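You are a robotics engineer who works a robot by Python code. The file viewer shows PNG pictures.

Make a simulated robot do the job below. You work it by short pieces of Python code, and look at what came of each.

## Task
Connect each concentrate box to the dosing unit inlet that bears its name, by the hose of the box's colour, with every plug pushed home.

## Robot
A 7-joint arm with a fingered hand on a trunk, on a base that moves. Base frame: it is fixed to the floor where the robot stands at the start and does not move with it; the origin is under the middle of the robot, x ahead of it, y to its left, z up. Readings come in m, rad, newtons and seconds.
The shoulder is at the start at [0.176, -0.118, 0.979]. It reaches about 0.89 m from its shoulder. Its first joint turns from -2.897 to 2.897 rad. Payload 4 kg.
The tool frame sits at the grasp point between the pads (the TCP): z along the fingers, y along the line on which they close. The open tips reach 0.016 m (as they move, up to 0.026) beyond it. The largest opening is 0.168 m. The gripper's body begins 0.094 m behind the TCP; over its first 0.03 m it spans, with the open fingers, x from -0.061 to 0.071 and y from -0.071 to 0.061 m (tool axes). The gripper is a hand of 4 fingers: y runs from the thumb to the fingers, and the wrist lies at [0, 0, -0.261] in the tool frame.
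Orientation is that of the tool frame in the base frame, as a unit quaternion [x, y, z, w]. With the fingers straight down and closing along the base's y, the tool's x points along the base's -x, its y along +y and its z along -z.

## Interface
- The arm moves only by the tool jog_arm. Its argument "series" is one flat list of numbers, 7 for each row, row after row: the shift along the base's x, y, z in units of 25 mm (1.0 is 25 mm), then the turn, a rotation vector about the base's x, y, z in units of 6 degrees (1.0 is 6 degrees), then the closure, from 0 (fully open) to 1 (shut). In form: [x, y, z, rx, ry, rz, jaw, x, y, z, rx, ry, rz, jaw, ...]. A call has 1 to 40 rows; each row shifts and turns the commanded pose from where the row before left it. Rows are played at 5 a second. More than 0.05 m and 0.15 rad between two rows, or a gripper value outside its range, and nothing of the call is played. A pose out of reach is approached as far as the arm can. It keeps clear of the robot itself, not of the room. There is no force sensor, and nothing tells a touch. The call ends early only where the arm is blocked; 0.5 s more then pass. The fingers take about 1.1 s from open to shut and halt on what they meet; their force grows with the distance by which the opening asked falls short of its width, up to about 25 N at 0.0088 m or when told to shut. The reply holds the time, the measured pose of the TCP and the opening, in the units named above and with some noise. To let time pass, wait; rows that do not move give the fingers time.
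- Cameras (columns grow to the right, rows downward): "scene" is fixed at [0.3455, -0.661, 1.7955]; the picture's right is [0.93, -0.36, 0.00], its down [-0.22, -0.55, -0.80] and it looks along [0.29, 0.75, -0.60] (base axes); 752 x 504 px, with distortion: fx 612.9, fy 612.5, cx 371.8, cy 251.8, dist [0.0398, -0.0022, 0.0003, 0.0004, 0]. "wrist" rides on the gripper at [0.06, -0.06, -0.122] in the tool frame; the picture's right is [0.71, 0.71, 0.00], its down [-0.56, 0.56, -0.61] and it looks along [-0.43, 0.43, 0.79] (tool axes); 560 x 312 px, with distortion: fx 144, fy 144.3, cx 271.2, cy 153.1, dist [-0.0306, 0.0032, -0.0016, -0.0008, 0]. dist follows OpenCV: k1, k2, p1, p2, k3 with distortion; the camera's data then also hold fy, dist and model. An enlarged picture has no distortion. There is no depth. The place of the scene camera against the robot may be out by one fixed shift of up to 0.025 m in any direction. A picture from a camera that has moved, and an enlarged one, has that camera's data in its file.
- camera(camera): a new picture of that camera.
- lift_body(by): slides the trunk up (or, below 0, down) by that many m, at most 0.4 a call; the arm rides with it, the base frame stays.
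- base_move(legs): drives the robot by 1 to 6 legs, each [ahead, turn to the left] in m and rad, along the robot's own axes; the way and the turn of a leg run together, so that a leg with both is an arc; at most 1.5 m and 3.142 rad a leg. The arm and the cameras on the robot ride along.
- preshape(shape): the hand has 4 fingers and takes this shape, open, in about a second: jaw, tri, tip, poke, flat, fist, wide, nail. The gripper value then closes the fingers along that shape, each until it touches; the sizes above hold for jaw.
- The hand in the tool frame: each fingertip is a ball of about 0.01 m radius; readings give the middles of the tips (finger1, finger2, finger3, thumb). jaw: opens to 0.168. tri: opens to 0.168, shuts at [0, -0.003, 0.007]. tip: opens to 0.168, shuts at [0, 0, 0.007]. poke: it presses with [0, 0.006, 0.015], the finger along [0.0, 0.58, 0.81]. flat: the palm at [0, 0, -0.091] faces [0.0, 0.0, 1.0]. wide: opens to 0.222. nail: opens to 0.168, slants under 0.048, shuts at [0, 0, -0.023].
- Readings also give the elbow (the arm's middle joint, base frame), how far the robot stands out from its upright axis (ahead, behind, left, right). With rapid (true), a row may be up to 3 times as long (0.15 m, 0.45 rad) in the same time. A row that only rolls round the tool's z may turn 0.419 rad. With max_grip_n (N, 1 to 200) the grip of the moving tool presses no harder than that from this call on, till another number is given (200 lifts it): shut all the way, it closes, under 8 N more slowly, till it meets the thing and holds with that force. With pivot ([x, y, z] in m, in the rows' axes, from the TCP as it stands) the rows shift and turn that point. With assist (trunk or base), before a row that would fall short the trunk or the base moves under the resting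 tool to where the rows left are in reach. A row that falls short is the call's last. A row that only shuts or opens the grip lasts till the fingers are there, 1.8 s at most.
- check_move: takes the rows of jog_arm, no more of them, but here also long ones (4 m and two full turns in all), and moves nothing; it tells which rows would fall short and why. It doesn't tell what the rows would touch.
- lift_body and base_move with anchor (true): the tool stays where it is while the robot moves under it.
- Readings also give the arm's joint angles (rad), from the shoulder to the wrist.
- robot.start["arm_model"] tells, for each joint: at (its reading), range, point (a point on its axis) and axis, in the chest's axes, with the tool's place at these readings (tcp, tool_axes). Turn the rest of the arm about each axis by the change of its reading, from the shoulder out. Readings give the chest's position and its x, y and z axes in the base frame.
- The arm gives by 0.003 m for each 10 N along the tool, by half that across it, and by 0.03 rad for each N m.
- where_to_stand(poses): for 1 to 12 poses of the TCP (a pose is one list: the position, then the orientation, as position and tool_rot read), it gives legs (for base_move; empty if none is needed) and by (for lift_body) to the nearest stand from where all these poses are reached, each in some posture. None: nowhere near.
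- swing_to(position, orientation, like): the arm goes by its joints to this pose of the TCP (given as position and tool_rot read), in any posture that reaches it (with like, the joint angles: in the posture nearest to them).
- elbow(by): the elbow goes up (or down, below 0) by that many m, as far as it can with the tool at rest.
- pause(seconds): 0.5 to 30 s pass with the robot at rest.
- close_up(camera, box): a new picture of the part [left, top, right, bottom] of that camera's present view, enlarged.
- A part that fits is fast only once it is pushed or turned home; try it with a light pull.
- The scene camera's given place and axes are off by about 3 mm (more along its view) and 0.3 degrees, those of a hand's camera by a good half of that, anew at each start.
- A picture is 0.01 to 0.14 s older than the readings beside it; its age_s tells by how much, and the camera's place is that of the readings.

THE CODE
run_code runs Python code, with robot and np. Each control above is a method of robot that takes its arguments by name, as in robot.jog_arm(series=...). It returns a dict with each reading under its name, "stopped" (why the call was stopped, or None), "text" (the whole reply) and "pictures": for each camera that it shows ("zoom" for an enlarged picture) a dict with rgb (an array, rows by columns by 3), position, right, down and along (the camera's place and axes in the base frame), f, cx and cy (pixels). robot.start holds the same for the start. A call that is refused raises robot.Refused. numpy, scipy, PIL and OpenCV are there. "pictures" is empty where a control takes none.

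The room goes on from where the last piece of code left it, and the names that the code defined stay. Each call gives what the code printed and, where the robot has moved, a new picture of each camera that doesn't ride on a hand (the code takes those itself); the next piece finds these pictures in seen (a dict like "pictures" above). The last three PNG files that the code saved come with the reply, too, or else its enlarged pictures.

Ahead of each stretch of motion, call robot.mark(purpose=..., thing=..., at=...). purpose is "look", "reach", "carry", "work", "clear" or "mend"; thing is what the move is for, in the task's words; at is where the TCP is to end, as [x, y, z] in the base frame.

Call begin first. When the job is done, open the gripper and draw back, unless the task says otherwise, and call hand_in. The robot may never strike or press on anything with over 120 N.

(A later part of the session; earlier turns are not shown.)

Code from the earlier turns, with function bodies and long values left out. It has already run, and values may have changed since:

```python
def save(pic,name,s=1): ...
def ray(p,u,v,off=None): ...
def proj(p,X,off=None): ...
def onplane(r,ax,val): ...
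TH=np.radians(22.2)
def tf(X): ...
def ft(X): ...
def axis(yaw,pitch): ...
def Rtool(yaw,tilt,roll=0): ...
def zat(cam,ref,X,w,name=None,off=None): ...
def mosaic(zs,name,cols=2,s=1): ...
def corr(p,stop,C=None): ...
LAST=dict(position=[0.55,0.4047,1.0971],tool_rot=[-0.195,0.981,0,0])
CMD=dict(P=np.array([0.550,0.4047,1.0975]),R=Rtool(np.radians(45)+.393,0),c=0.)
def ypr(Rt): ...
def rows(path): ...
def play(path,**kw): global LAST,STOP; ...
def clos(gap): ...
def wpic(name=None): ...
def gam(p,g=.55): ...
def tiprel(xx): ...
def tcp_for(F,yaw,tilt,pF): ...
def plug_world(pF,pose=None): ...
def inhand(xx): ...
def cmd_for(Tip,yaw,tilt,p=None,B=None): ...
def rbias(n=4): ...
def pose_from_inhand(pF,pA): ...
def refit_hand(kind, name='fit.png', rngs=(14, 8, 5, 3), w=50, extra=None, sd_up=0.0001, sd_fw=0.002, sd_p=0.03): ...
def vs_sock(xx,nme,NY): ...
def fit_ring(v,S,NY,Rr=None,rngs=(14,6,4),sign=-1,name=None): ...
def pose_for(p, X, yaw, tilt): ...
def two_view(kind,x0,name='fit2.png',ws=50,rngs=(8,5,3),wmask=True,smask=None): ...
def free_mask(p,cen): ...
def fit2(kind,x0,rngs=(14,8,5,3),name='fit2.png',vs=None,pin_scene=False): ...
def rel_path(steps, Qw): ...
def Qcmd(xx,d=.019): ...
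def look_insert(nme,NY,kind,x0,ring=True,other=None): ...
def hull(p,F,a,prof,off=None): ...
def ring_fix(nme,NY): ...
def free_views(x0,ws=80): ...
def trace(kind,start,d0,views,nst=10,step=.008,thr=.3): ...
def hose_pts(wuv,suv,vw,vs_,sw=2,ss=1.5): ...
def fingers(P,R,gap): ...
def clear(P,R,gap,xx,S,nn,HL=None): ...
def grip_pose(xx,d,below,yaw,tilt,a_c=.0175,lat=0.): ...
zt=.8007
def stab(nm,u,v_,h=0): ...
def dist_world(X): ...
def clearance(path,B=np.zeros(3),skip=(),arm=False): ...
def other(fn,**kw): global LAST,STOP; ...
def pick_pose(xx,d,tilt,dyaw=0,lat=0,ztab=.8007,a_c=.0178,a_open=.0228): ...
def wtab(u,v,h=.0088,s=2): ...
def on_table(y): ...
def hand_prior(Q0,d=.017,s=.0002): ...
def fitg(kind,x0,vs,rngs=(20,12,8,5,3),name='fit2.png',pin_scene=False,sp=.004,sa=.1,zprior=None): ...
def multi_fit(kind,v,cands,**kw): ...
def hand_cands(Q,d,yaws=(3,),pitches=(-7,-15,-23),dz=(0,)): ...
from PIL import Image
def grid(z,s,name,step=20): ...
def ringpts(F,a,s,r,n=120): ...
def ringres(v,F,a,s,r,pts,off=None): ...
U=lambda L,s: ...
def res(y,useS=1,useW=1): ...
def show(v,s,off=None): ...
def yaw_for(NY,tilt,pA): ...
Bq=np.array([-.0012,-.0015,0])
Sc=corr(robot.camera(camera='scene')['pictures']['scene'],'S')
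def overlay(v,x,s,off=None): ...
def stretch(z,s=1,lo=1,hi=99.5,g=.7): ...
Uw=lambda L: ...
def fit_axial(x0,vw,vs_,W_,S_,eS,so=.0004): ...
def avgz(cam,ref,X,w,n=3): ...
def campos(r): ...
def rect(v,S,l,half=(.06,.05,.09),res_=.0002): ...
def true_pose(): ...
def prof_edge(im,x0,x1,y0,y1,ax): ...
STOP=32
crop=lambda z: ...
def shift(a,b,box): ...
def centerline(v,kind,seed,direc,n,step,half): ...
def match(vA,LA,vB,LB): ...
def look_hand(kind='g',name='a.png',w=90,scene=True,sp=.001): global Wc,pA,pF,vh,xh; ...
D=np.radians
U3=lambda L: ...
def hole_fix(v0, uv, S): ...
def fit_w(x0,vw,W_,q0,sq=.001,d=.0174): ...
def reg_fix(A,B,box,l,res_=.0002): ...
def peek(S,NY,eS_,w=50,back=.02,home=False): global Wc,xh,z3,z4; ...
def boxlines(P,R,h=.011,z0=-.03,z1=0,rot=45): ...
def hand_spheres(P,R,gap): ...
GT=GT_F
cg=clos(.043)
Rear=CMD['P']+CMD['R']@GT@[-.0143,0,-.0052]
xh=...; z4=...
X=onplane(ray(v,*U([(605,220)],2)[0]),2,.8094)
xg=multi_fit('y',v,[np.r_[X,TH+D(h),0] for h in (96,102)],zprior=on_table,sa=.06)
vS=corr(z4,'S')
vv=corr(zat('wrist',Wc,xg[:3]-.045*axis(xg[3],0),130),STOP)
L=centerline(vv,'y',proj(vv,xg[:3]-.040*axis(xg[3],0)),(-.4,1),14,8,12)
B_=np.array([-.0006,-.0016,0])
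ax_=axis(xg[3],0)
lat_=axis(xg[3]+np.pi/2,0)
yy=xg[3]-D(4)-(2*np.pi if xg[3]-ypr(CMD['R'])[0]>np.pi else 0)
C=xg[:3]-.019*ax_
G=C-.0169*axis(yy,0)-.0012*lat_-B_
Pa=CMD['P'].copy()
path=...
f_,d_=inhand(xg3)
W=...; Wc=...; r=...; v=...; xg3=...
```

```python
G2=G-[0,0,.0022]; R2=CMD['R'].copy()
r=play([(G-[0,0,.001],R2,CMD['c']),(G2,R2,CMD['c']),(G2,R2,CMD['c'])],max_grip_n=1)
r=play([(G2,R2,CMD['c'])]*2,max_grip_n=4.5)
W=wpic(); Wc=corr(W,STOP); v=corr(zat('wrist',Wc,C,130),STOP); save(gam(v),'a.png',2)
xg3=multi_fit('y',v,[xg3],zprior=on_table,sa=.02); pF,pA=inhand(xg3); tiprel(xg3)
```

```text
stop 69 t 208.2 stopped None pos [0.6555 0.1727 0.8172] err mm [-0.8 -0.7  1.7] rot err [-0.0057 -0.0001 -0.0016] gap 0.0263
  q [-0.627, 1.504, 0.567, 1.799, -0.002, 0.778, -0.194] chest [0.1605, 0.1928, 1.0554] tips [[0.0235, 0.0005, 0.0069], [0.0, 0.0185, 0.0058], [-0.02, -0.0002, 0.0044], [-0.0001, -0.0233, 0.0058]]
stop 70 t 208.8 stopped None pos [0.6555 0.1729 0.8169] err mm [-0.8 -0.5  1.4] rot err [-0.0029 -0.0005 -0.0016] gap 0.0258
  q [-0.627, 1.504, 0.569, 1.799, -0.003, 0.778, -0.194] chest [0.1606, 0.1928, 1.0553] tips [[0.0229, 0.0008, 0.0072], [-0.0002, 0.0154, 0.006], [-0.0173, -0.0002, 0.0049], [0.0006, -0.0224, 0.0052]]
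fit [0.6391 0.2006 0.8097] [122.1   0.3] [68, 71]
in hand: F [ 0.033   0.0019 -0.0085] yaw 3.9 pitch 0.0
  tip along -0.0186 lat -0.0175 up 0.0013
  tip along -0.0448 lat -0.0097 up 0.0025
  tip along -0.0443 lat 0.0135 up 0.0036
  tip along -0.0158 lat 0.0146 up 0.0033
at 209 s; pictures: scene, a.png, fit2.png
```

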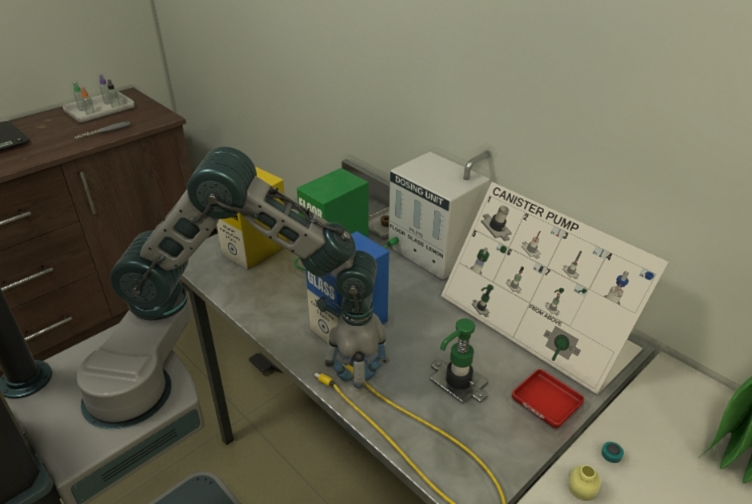

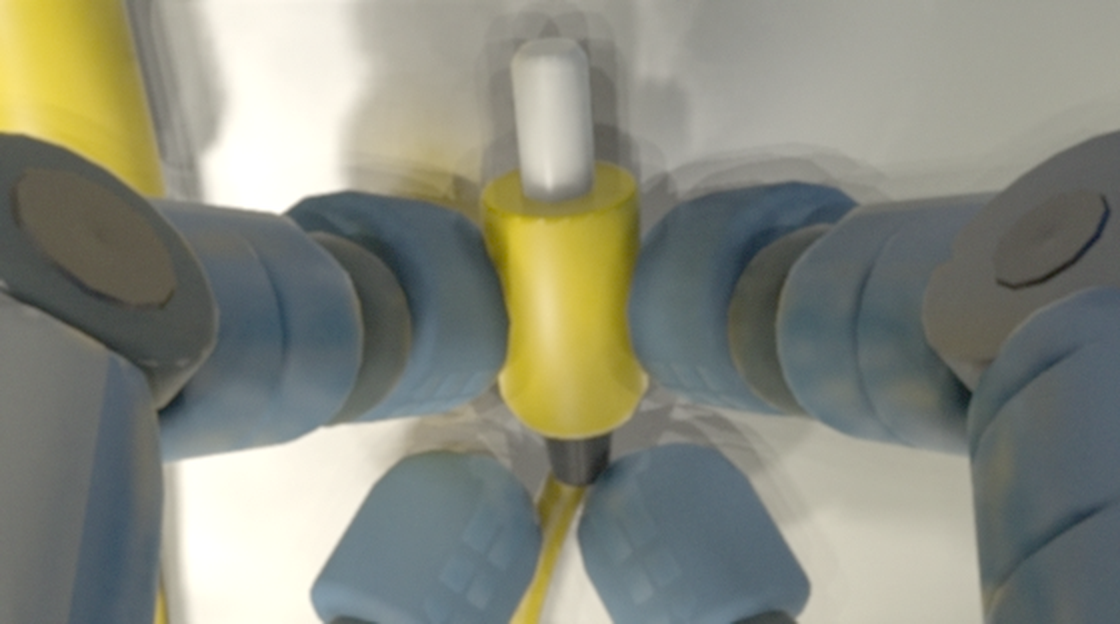

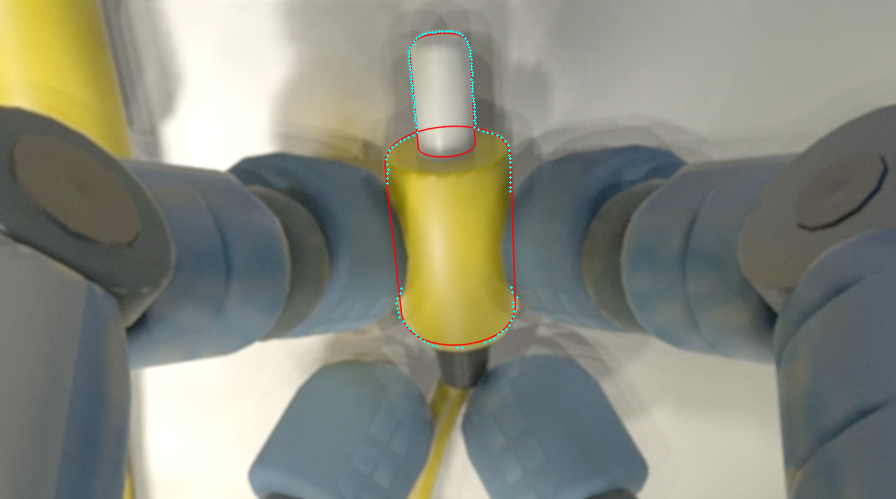

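```python
robot.mark(purpose='carry',thing='rear yellow plug to the LEMON inlet',at=[float(v) for v in ft([.995,.036,.845])])
Rear=CMD['P']+CMD['R']@GT@[-.0135,0,-.0055]
path=rel_path([([0,0,h],D(t_),CMD['c']) for h,t_ in ((.0015,2),(.003,6),(.003,11),(.003,16),(.0025,20),(.002,23))],Rear)
r=play(path,max_grip_n=3.2)
def look_f(kind='y',d=.017,pitches=None,sp=.001):
    global pF,pA,xh,Wc,vh,z4
    W=wpic(); Wc=corr(W,STOP); P,R=true_pose(); q0=pF-d*pA; Q=P+R@GT@q0; p0=np.degrees(np.arcsin(pA[2]))
    vh=corr(avgz('wrist',Wc,Q+.010*(R@GT@pA),130,2),STOP); save(gam(vh),'a.png',2)
    xh=multi_fit(kind,vh,hand_cands(q0,d,yaws=(np.degrees(np.arctan2(pA[1],pA[0])),),pitches=pitches or (p0,p0-8,p0-16,p0+6)),sp=sp); pF,pA=inhand(xh); tiprel(xh)
    z4=avgz('scene',Sc,Q,70,2); Image.fromarray(overlay(corr(z4,'S'),xh,1.5)).save('b.png')
look_f()
```

```text
stop 71 t 210.5 stopped None pos [0.6566 0.1695 0.8223] err mm [-1.2 -1.1  0.1] rot err [-0.0109 -0.0031  0.0004] gap 0.0235
  q [-0.349, 1.401, 0.759, 1.548, -0.4, 1.166, -0.03] chest [0.1624, 0.1947, 1.0602] tips [[0.0187, -0.0001, 0.0057], [-0.0002, 0.0182, 0.0059], [-0.0189, -0.0005, 0.0054], [0.0008, -0.0199, 0.0057]]
fit [0.6393 0.2035 0.8134] [122.7   2.2] [71, 74]
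in hand: F [ 0.0317  0.0005 -0.0231] yaw 4.6 pitch -20.2
  tip along -0.0242 lat -0.0118 up 0.0100
  tip along -0.0488 lat -0.0096 up 0.0007
  tip along -0.0469 lat 0.0168 up 0.0011
  tip along -0.0210 lat 0.0147 up 0.0104
at 211 s; pictures: scene, a.png, fit2.png, b.png
```

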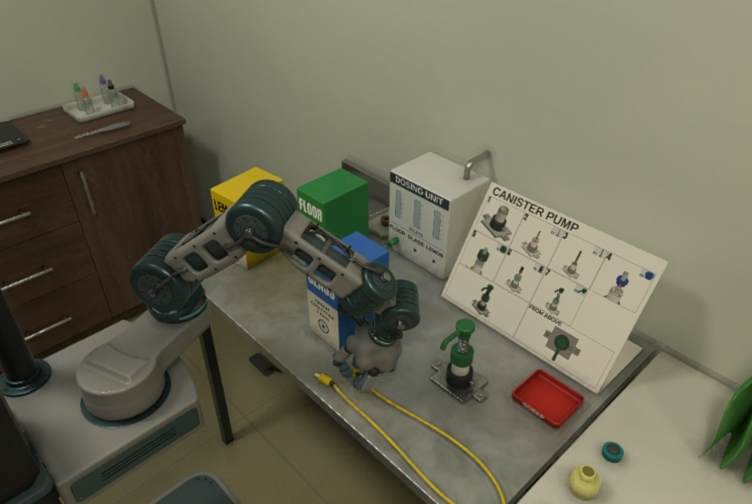

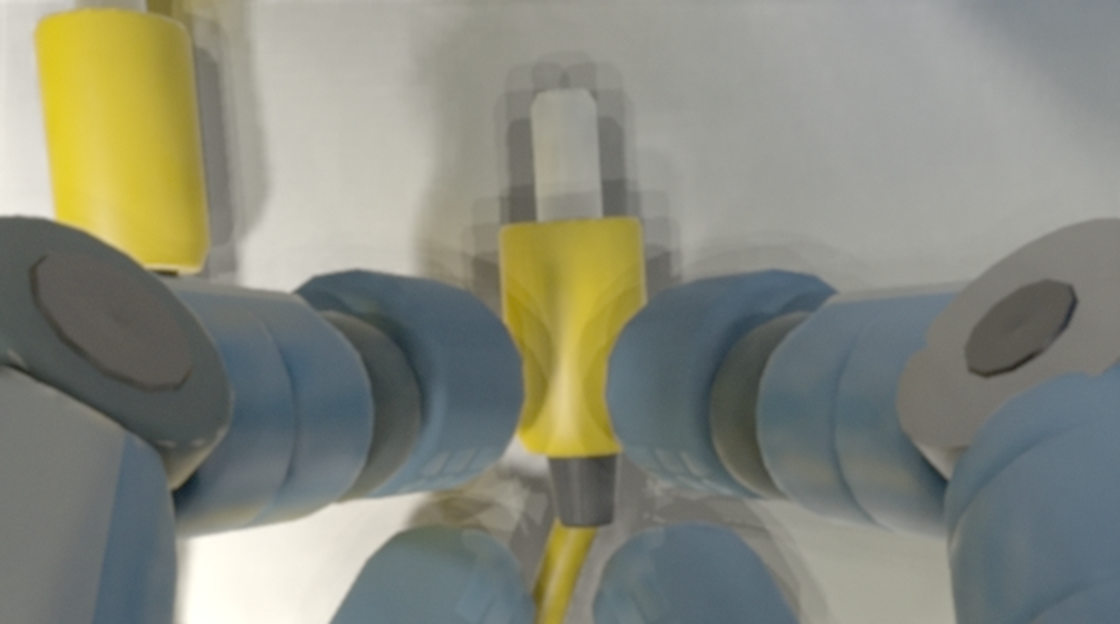

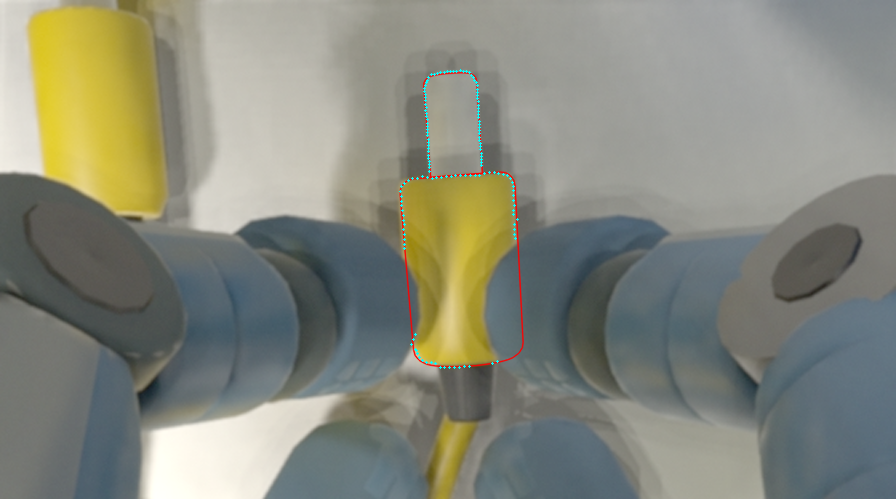

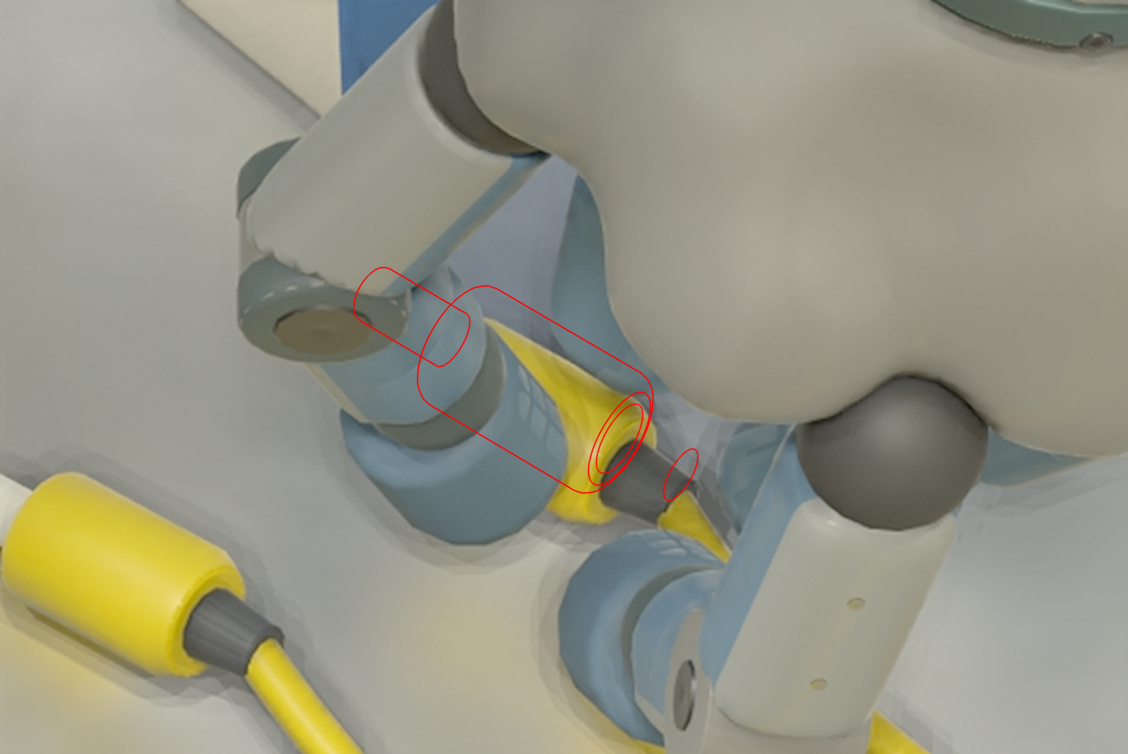

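```python
Pa=CMD['P'].copy(); Gh=G-.0025*ax_; Gh[2]=.8205
robot.mark(purpose='mend',thing='rear yellow plug, slipped from the pinch',at=[float(v) for v in G])
path=[(Pa*(1-f_)+Gh*f_+[0,0,h],Rtool(yy,D(t_)),cc) for f_,h,t_,cc in ((.1,.003,21,clos(.034)),(.4,.005,15,cg),(.7,.004,9,cg),(.9,.002,3,cg),(1,0,-1.5,cg))]
r=play(path,max_grip_n=2)
W=wpic(); Wc=corr(W,STOP); v=corr(avgz('wrist',Wc,C,130,2),STOP); save(gam(v),'a.png',2)
flat=lambda y:[(y[2]-zt-.0088)/.00008,y[4]/.002]
xg3=multi_fit('y',v,[xg3,xg],zprior=flat,sa=.05); f_,d_=inhand(xg3); tiprel(xg3); print('off centre mm',1000*(f_[1]-.0012-.02*d_[1]))
z4=avgz('scene',Sc,C,60,2); Image.fromarray(overlay(corr(z4,'S'),xg3,1.5)).save('b.png')
```

```text
stop 72 t 212.8 stopped None pos [0.6562 0.1712 0.8208] err mm [-1.4 -0.1  0.3] rot err [-0.0062 -0.0019  0.0012] gap 0.0439
  q [-0.695, 1.557, 0.588, 1.766, 0.024, 0.764, -0.199] chest [0.1625, 0.1947, 1.0602] tips [[0.0313, -0.0006, 0.007], [-0.0003, 0.0314, 0.0071], [-0.0321, 0.0004, 0.0066], [0.0006, -0.0308, 0.006]]
fit [0.6378 0.2033 0.8095] [121.6   0. ] [112, 66]
in hand: F [ 0.0374  0.0016 -0.011 ] yaw 3.4 pitch 1.6
  tip along -0.0161 lat -0.0223 up 0.0044
  tip along -0.0610 lat -0.0199 up 0.0055
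  tip along -0.0589 lat 0.0244 up 0.0061
  tip along -0.0139 lat 0.0207 up 0.0054
off centre mm -0.8408627051902671
at 213 s; pictures: scene, a.png, fit2.png, b.png
```

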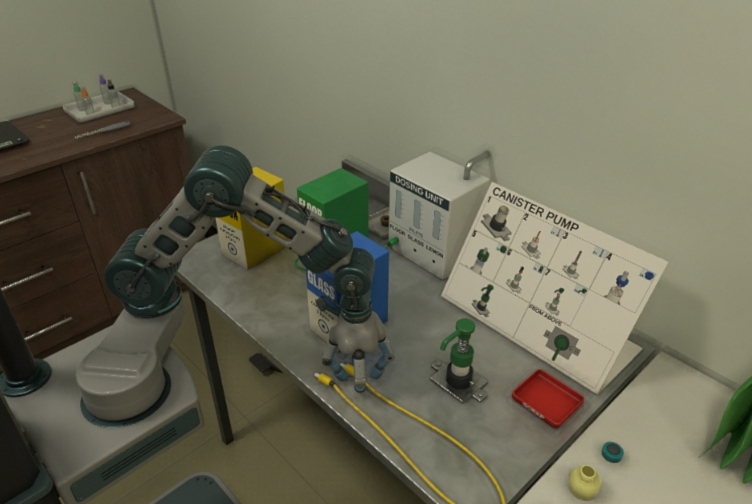

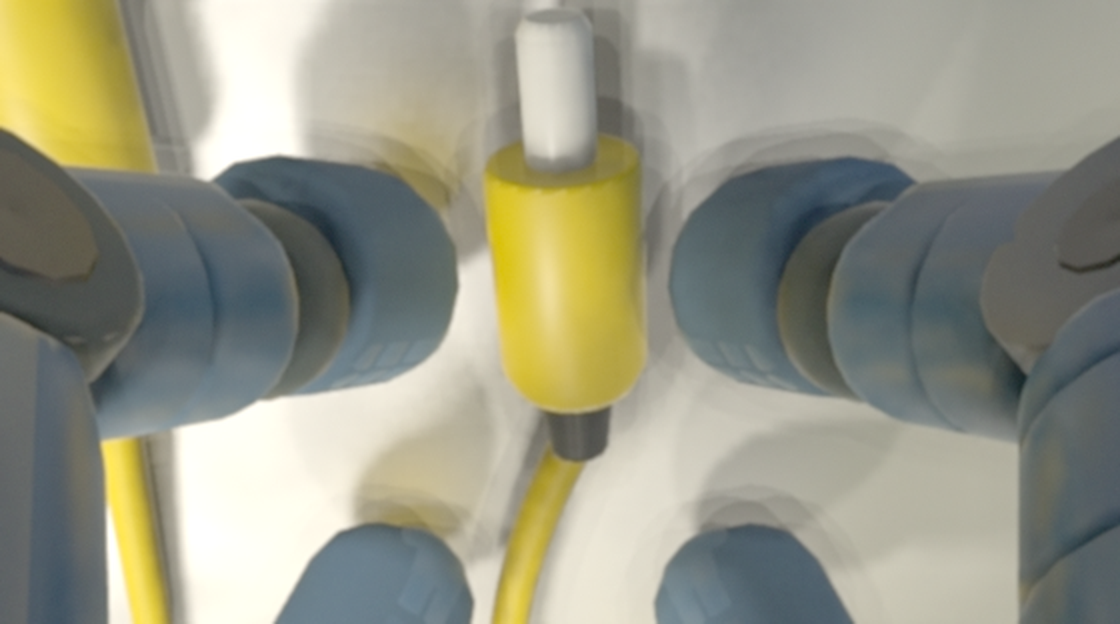

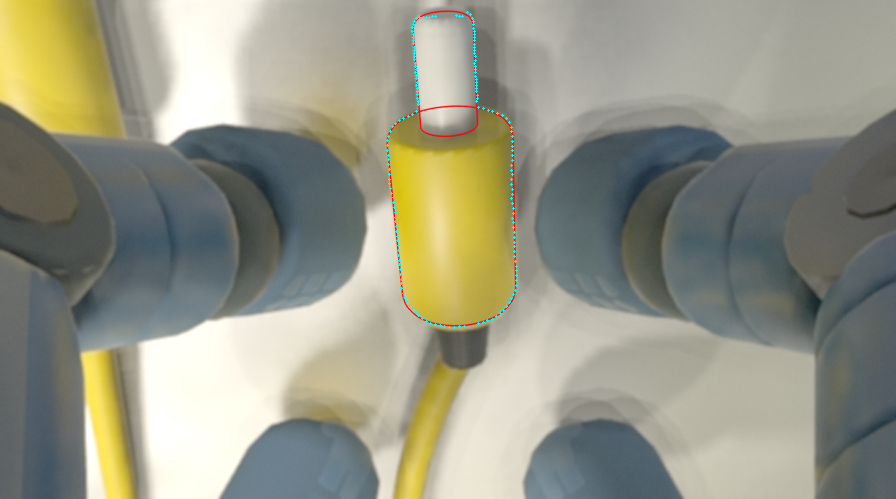

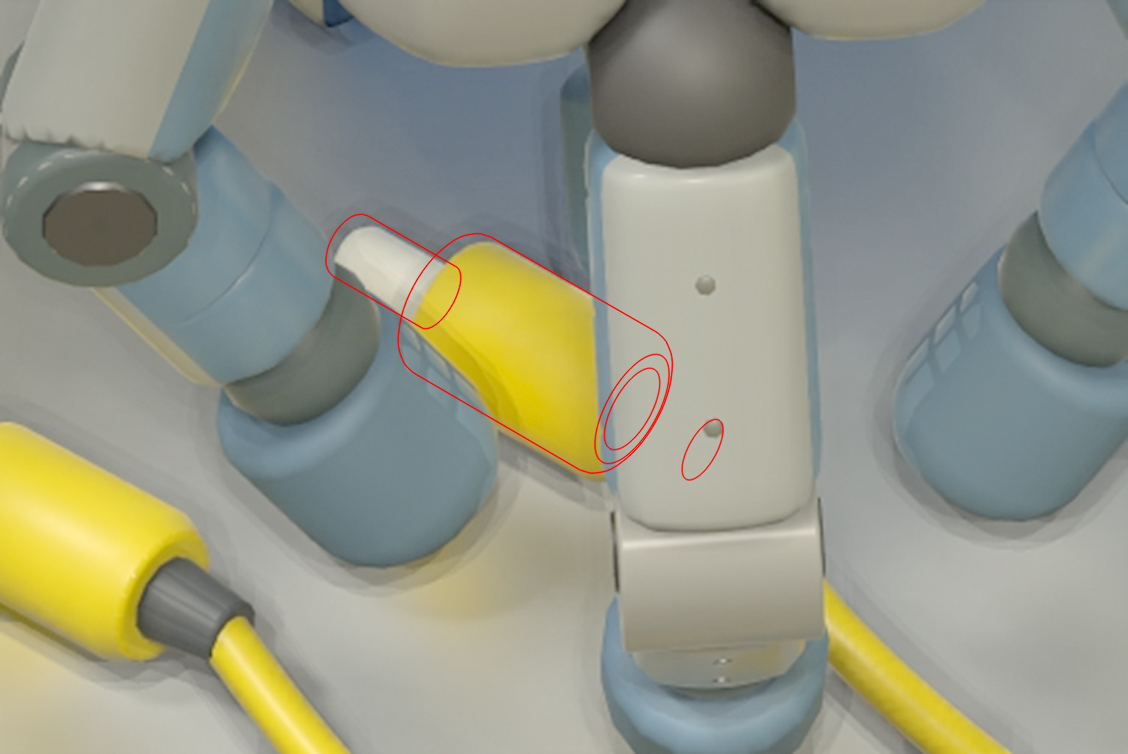

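```python
G=CMD['P']-.0008*lat_; G[2]=.8172; R2=CMD['R'].copy(); cl_=clos(.027)
r=play([(G+[0,0,.001],R2,cg),(G,R2,cg)])
r=play([(G,R2,cl_)])
r=play([(G-[0,0,h],R2,cl_) for h in (.0008,.0016,.0016)])
W=wpic(); Wc=corr(W,STOP); v1=corr(avgz('wrist',Wc,C,100,2),STOP); s1=avgz('scene',Sc,C,60,2)
r=play([(G+[0,0,h],R2,cl_) for h in (0,.002,.0035)])
W=wpic(); Wc=corr(W,STOP); v2=corr(avgz('wrist',Wc,C+[0,0,.005],100,2),STOP); s2=avgz('scene',Sc,C,60,2)
mosaic([gam(v1),gam(v2)],'a.png',2,1.4); mosaic([gam(s1),gam(s2)],'b.png',2)
```

```text
stop 73 t 213.5 stopped None pos [0.6582 0.1711 0.8187] err mm [-0.1 -0.6  1.5] rot err [-0.0018 -0.0011  0.0012] gap 0.0441
  q [-0.691, 1.555, 0.597, 1.763, 0.023, 0.757, -0.197] chest [0.1622, 0.1947, 1.0603] tips [[0.03, 0.0004, 0.007], [-0.0003, 0.0314, 0.0071], [-0.0321, 0.0004, 0.0066], [0.0006, -0.0308, 0.006]]
stop 74 t 214.8 stopped None pos [0.6559 0.1721 0.8175] err mm [-2.4  0.4  0.3] rot err [-0.0018 -0.0011 -0.0016] gap 0.0312
  q [-0.689, 1.555, 0.597, 1.765, 0.023, 0.759, -0.199] chest [0.1625, 0.1947, 1.0602] tips [[0.0241, 0.0003, 0.0054], [-0.0003, 0.0214, 0.0052], [-0.0226, 0.0005, 0.0057], [0.0004, -0.0244, 0.0055]]
stop 75 t 215.5 stopped None pos [0.6555 0.1721 0.8173] err mm [-2.8  0.4  1.7] rot err [-0.0034 -0.0023 -0.0016] gap 0.0313
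  q [-0.691, 1.557, 0.597, 1.766, 0.023, 0.754, -0.199] chest [0.1623, 0.1947, 1.0603] tips [[0.0241, 0.0003, 0.0054], [-0.0003, 0.0214, 0.0052], [-0.0215, 0.0, 0.0069], [0.0004, -0.0244, 0.0055]]
stop 76 t 216.5 stopped None pos [0.6569 0.1701 0.8212] err mm [-1.4 -1.6  0.5] rot err [-0.0018 -0.0011 -0.0016] gap 0.031
  q [-0.691, 1.555, 0.586, 1.768, 0.024, 0.764, -0.199] chest [0.1625, 0.1947, 1.0602] tips [[0.0241, 0.0003, 0.0054], [-0.0003, 0.0214, 0.0052], [-0.0215, 0.0, 0.0069], [0.0004, -0.0244, 0.0055]]
at 217 s; pictures: scene, a.png, b.png
```

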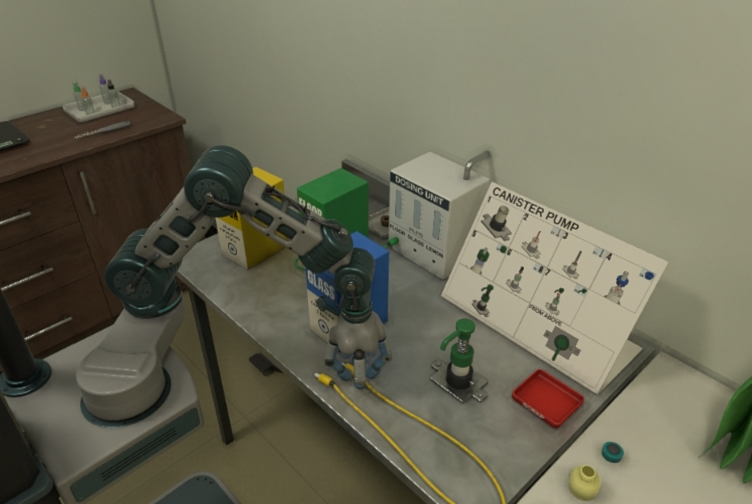

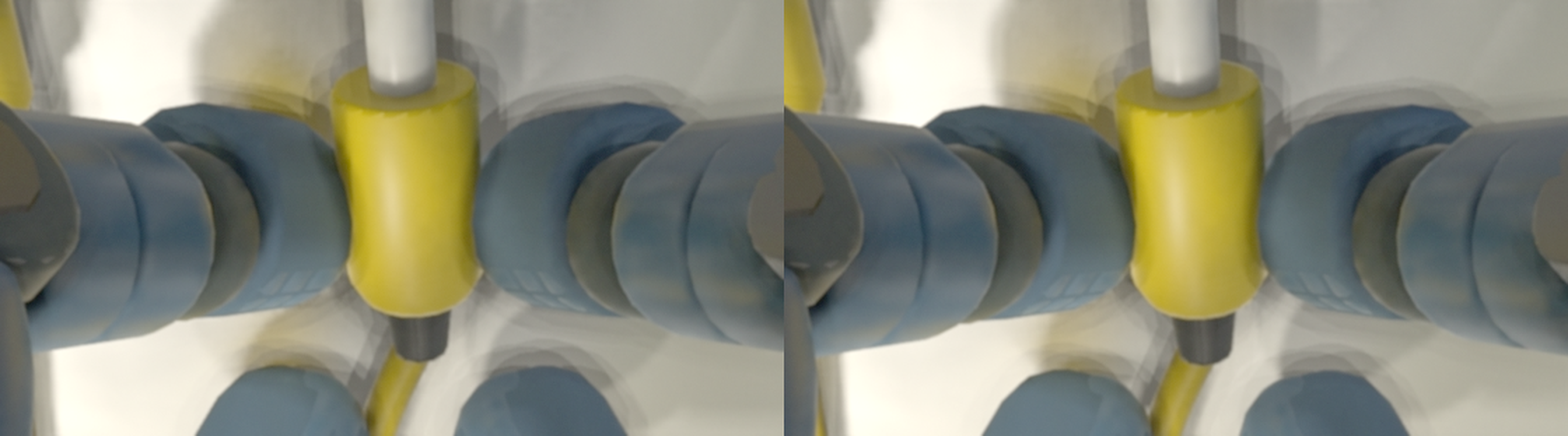

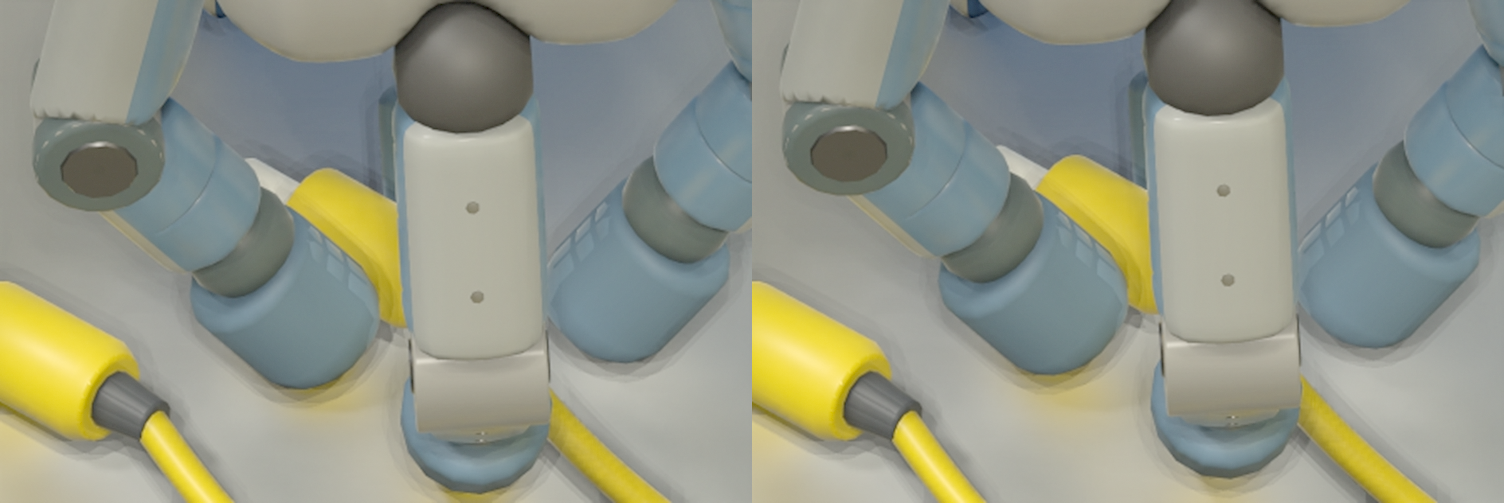

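```python
robot.mark(purpose='carry',thing='rear yellow plug to the LEMON inlet',at=[float(v) for v in ft([.995,.036,.845])])
pF,pA=np.array([.0374,.0022,-.0078]),axis(D(4),D(1.5))
Rear=CMD['P']+CMD['R']@GT@[-.015,0,-.006]
path=rel_path([([0,0,h],D(t_),CMD['c']) for h,t_ in ((0,2),(-.0005,7),(-.0015,12),(-.002,16))],Rear)
r=play(path); look_f(d=.02)
```

```text
stop 77 t 217.9 stopped None pos [0.658  0.1691 0.8242] err mm [-1.4 -0.5  1.2] rot err [-0.005   0.0043  0.0008] gap 0.0312
  q [-0.438, 1.442, 0.696, 1.611, -0.251, 1.072, -0.115] chest [0.1625, 0.1947, 1.0602] tips [[0.0241, 0.0003, 0.0054], [-0.0003, 0.0214, 0.0052], [-0.0215, 0.0, 0.0069], [0.0004, -0.0244, 0.0055]]
fit [0.6388 0.2012 0.8243] [122.6  10.2] [85, 77]
in hand: F [ 0.0372  0.0024 -0.0088] yaw 4.3 pitch -5.6
  tip along -0.0220 lat -0.0181 up 0.0015
  tip along -0.0538 lat -0.0134 up -0.0015
  tip along -0.0512 lat 0.0166 up -0.0034
  tip along -0.0187 lat 0.0160 up 0.0012
at 218 s; pictures: scene, a.png, fit2.png, b.png
```

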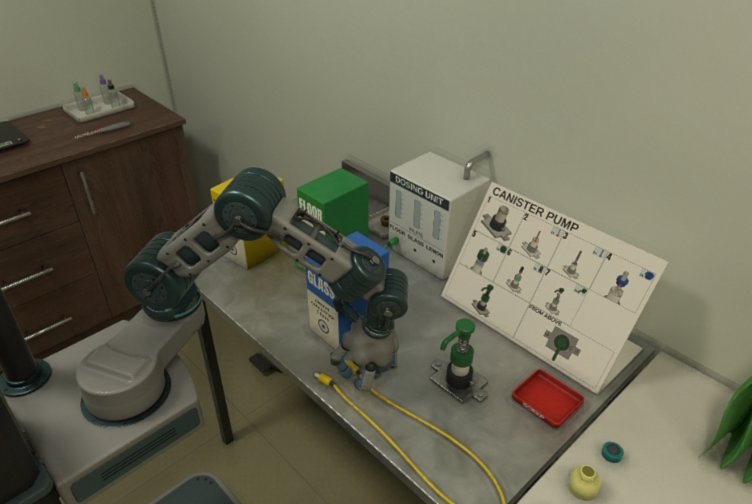

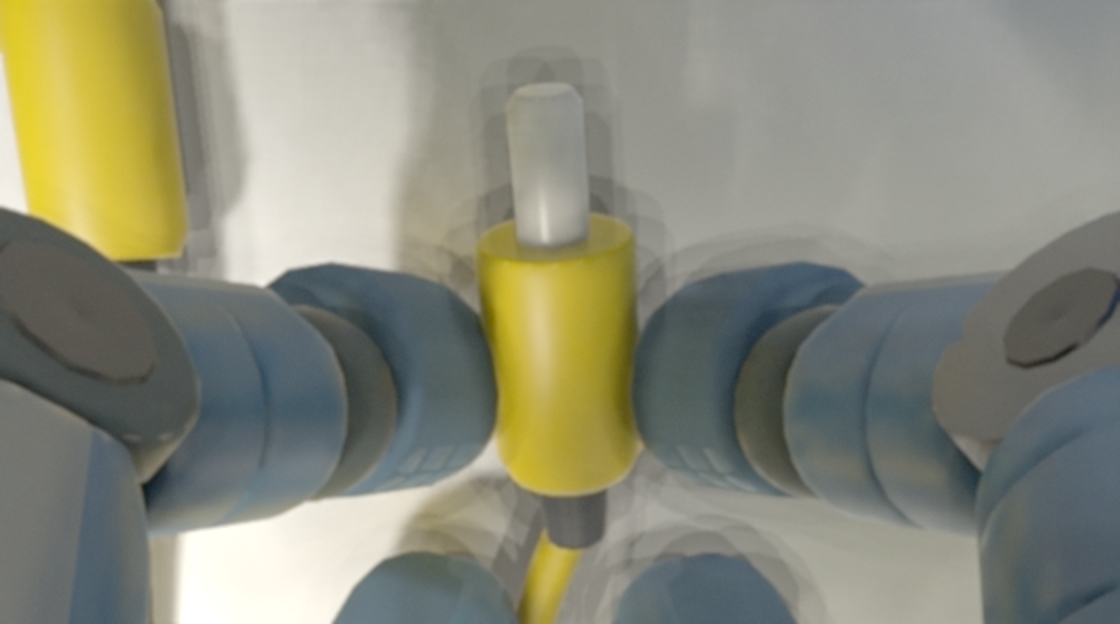

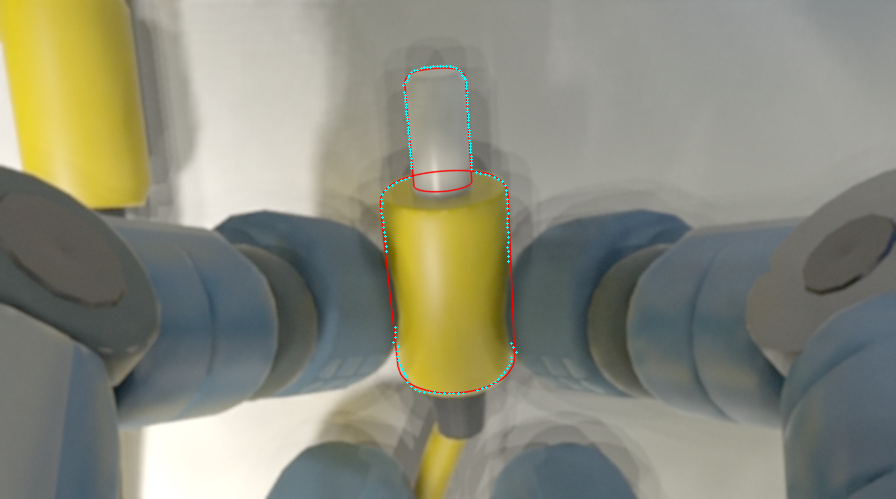

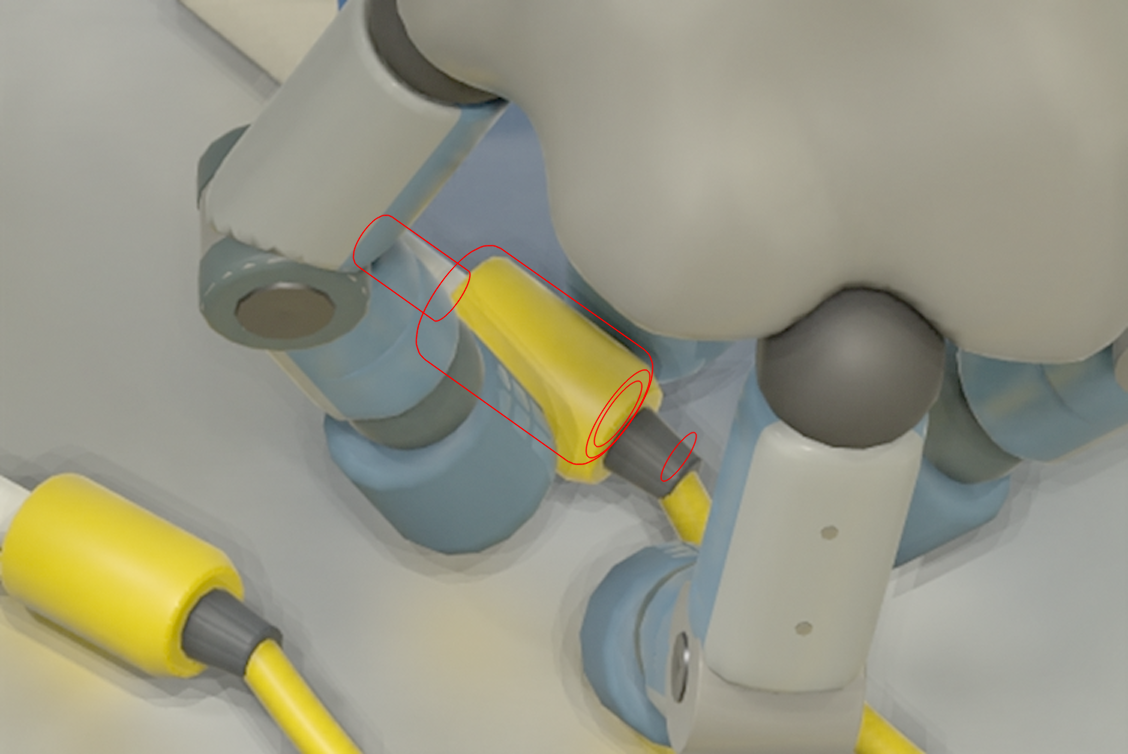

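```python
Rear=CMD['P']+CMD['R']@GT@[-.015,0,-.006]; print('rear tips above table',Rear[2]+.001-.0102-zt)
path=rel_path([([0,0,h],D(t_),CMD['c']) for h,t_ in ((0,19),(-.0005,23),(-.001,27),(-.0015,30.5),(-.002,33))],Rear)
clearance(path,Bq,arm=True); r=play(path); look_f(d=.02)
```

```text
rear tips above table 0.0031947102747648115
clear mm: {'blue': (31, 'cam', 0), 'pump': (41, 'knuckle', 4), 'table': (-3, 'tip', 4)} [-0.08  1.19  0.85  1.5  -0.7   1.27  0.2 ]
stop 78 t 219.5 stopped None pos [0.6608 0.1668 0.8238] err mm [-0.2  0.2 -0.5] rot err [-0.0043 -0.0016 -0.0018] gap 0.0281
  q [-0.094, 1.203, 0.848, 1.496, -0.696, 1.271, 0.197] chest [0.1625, 0.1946, 1.0602] tips [[0.0219, 0.0002, 0.006], [0.0005, 0.0223, 0.0055], [-0.0216, -0.0001, 0.0065], [-0.0005, -0.0227, 0.0072]]
fit [0.6445 0.2009 0.8248] [122.5  35.3] [74, 49]
in hand: F [ 0.0318 -0.002  -0.0215] yaw 3.7 pitch 2.8
  tip along -0.0165 lat -0.0118 up 0.0169
  tip along -0.0471 lat -0.0102 up 0.0188
  tip along -0.0450 lat 0.0211 up 0.0164
  tip along -0.0141 lat 0.0200 up 0.0142
at 219 s; pictures: scene, a.png, fit2.png, b.png
```

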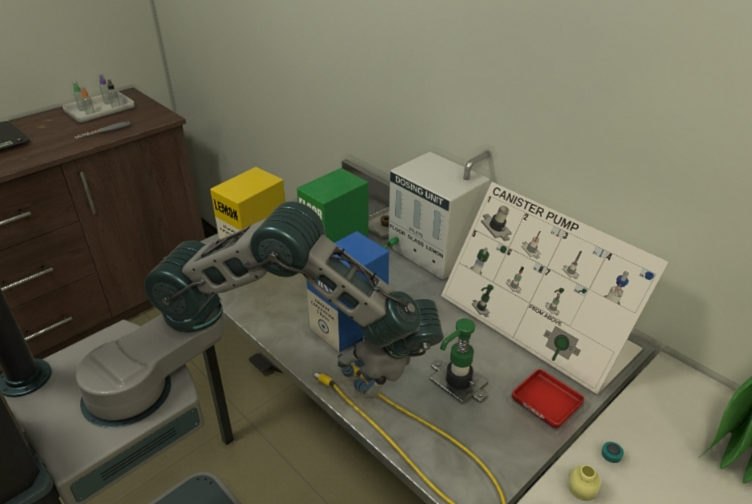

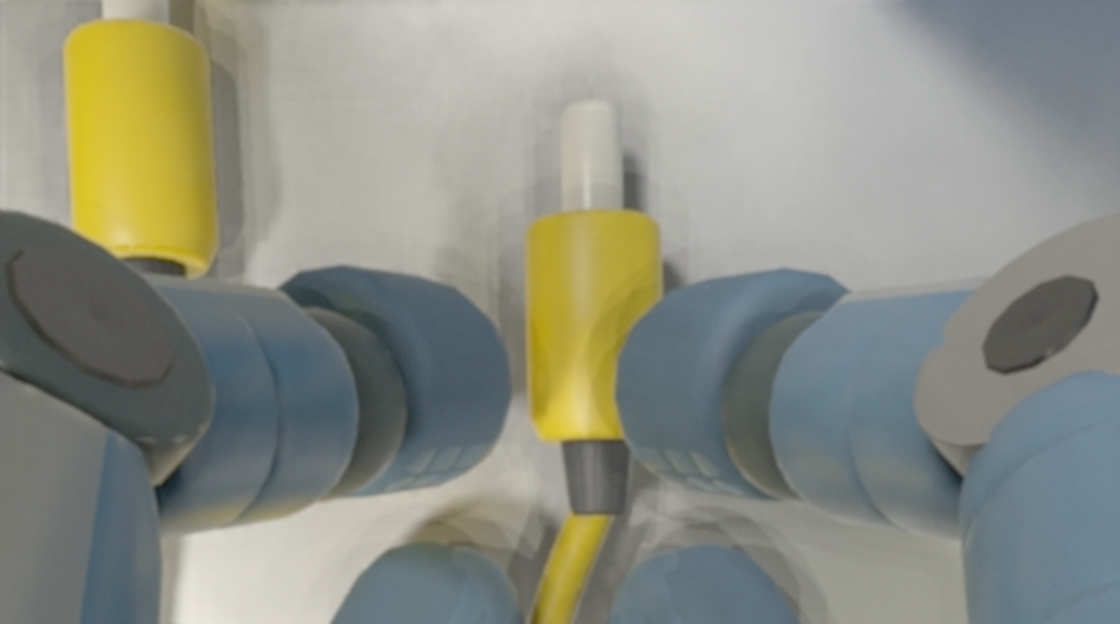

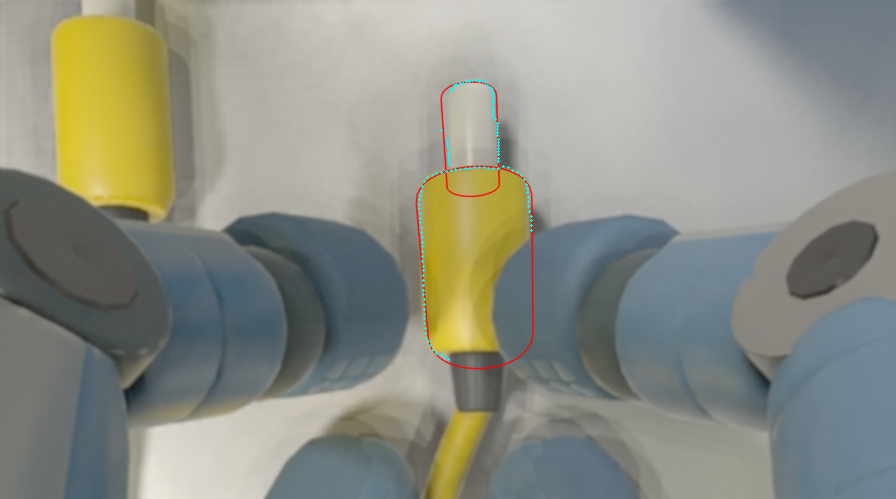

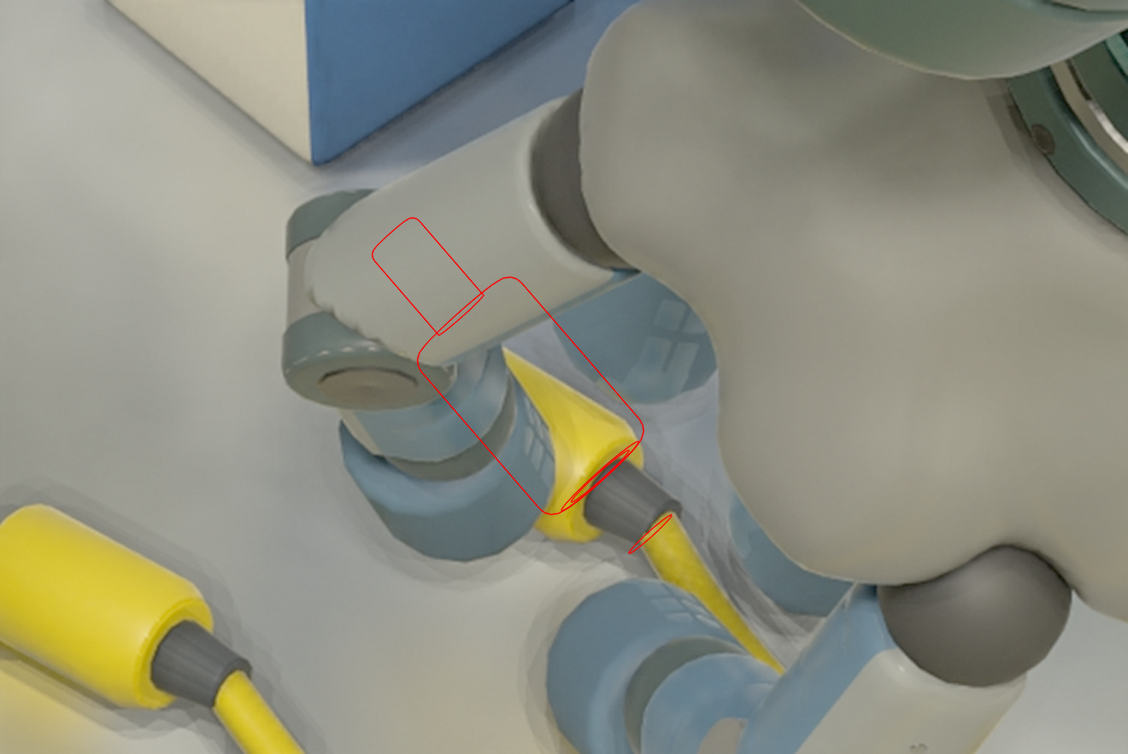

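```python
X=onplane(ray(vh,*U([(594,215)],2)[0]),2,.8094)
xg=multi_fit('y',vh,[np.r_[X,TH+D(h),0] for h in (98,102)],zprior=flat,sa=.05); print(tf(xg[:3]),np.degrees(xg[3]-TH))
ax_=axis(xg[3],0); lat_=axis(xg[3]+np.pi/2,0); C=xg[:3]-.020*ax_; yy=xg[3]-D(4)-2*np.pi
P,R=true_pose(); B_=P-CMD['P']; B_[2]=0
G=C-.0169*axis(yy,0)-.0012*lat_-B_; G[2]=.8205; print(tf(G),B_)
robot.mark(purpose='mend',thing='rear yellow plug, slipped from the pinch',at=[float(v) for v in G])
Pa=CMD['P'].copy()
path=[(Pa*(1-f_)+G*f_+[0,0,h],Rtool(yy,D(t_)),cc) for f_,h,t_,cc in ((.2,.007,30,clos(.034)),(.6,.011,24,cg),(.9,.012,17,cg),(1,.009,10,cg),(1,.005,4,cg),(1,.002,0,cg),(1,0,-1.5,cg))]
clearance(path,Bq,arm=True); r=play(path)
W=wpic(); Wc=corr(W,STOP); v=corr(avgz('wrist',Wc,C,130,2),STOP)
xg3=multi_fit('y',v,[xg],zprior=flat,sa=.05); f_,d_=inhand(xg3); tiprel(xg3); oc=f_[1]-.0012-.02*d_[1]; print('off centre mm',1000*oc)
```

```text
fit [0.6427 0.2051 0.8095] [119.4  -0. ] [81, 59]
[ 0.6726 -0.0529  0.8095] 97.22183060244656
[ 0.6778 -0.0891  0.8205] [-0.0003 -0.0005  0.    ]
clear mm: {'blue': (4, 'cam', 4), 'pump': (46, 'knuckle', 0), 'table': (1, 'tip', 6)} [-0.63  1.49  0.57  1.81  0.02  0.75 -0.14]
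stop 79 t 221.3 stopped None pos [0.658  0.1733 0.821 ] err mm [-3.2 -0.3  0.5] rot err [-0.0076 -0.0035  0.0007] gap 0.0429
  q [-0.703, 1.559, 0.592, 1.754, 0.03, 0.77, -0.143] chest [0.1616, 0.1931, 1.0577] tips [[0.0301, 0.0001, 0.0068], [0.0005, 0.0306, 0.0069], [-0.0311, 0.0001, 0.0068], [0.0003, -0.0308, 0.0065]]
fit [0.6434 0.2061 0.8095] [119.5   0. ] [109, 60]
in hand: F [ 0.037   0.0019 -0.0103] yaw 4.1 pitch 2.0
  tip along -0.0173 lat -0.0220 up 0.0040
  tip along -0.0597 lat -0.0196 up 0.0054
  tip along -0.0573 lat 0.0243 up 0.0055
  tip along -0.0134 lat 0.0207 up 0.0043
off centre mm -0.7903528867102975
at 221 s; pictures: scene, fit2.png
```

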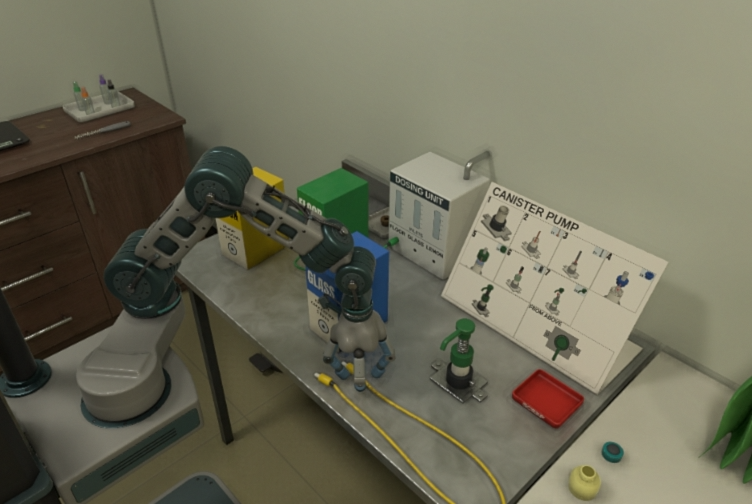

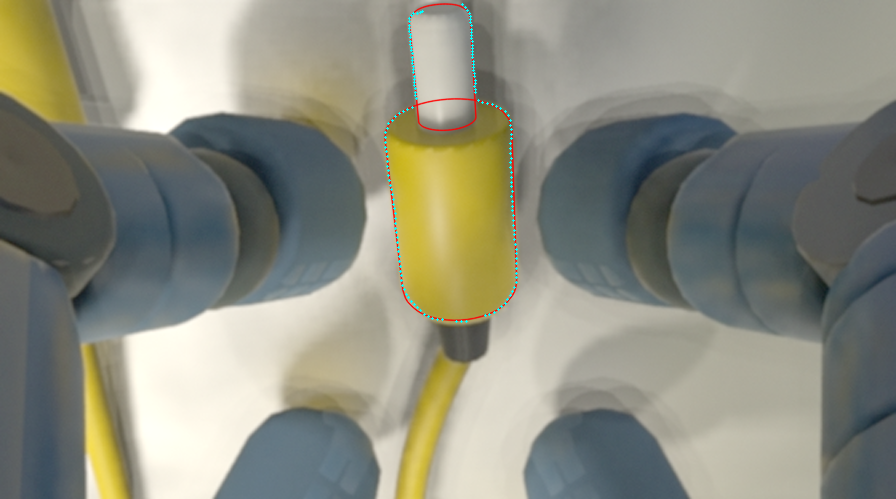

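```python
G=CMD['P']-.0006*lat_; G[2]=.8172; R2=CMD['R'].copy(); cl_=clos(.0265)
r=play([(G+[0,0,.001],R2,cg),(G,R2,cg),(G,R2,cl_)])
robot.mark(purpose='carry',thing='rear yellow plug to the LEMON inlet',at=[float(v) for v in ft([.995,.036,.845])])
r=play([(G+[0,0,h],R2,cl_) for h in (-.0008,-.0015,-.0015,0,.002,.0035)])
pF,pA=np.array([.037,.0022,-.0078]),axis(D(4),D(1.5))
Rear=CMD['P']+CMD['R']@GT@[-.0152,0,-.0062]; print('rear tip centre',Rear[2])
path=rel_path([([0,0,h],D(t_),CMD['c']) for h,t_ in ((0,1),(.0003,5),(.0006,9),(.001,13),(.001,17),(.001,20.5),(.001,23.5),(.001,26))],Rear)
r=play(path); look_f(d=.02,pitches=(-4,-10,-16,-22))
```

```text
stop 80 t 222.6 stopped None pos [0.6615 0.1733 0.8191] err mm [-0.2 -0.6  1.9] rot err [-0.0071 -0.0007  0.0007] gap 0.0319
  q [-0.7, 1.552, 0.602, 1.751, 0.03, 0.764, -0.143] chest [0.1616, 0.193, 1.0577] tips [[0.0243, -0.0001, 0.006], [0.0002, 0.0249, 0.0058], [-0.0245, 0.0, 0.0057], [0.0001, -0.0255, 0.0063]]
stop 81 t 224.2 stopped None pos [0.66   0.1713 0.8199] err mm [-1.7 -2.6 -0.8] rot err [-0.0076 -0.0035  0.0007] gap 0.0308
  q [-0.7, 1.553, 0.593, 1.754, 0.03, 0.768, -0.143] chest [0.1617, 0.193, 1.0577] tips [[0.024, -0.0002, 0.0056], [0.0004, 0.0223, 0.0058], [-0.0216, 0.0006, 0.0052], [0.0001, -0.0238, 0.0061]]
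rear tip centre 0.8149000141994313
stop 82 t 226.4 stopped None pos [0.6611 0.1685 0.8275] err mm [-2.5 -1.4 -0.6] rot err [-0.007  -0.0036  0.0066] gap 0.0292
  q [-0.26, 1.34, 0.771, 1.532, -0.525, 1.201, 0.105] chest [0.1617, 0.193, 1.0577] tips [[0.0212, 0.0, 0.006], [0.0003, 0.0212, 0.0061], [-0.0203, -0.0006, 0.0063], [-0.0005, -0.023, 0.0061]]
fit [0.647  0.2072 0.8134] [118.6  10.1] [85, 70]
in hand: F [ 0.0315 -0.0015 -0.0307] yaw 2.9 pitch -15.5
  tip along -0.0231 lat -0.0122 up 0.0195
  tip along -0.0517 lat -0.0111 up 0.0115
  tip along -0.0494 lat 0.0188 up 0.0112
  tip along -0.0207 lat 0.0193 up 0.0194
at 226 s; pictures: scene, a.png, fit2.png, b.png
```

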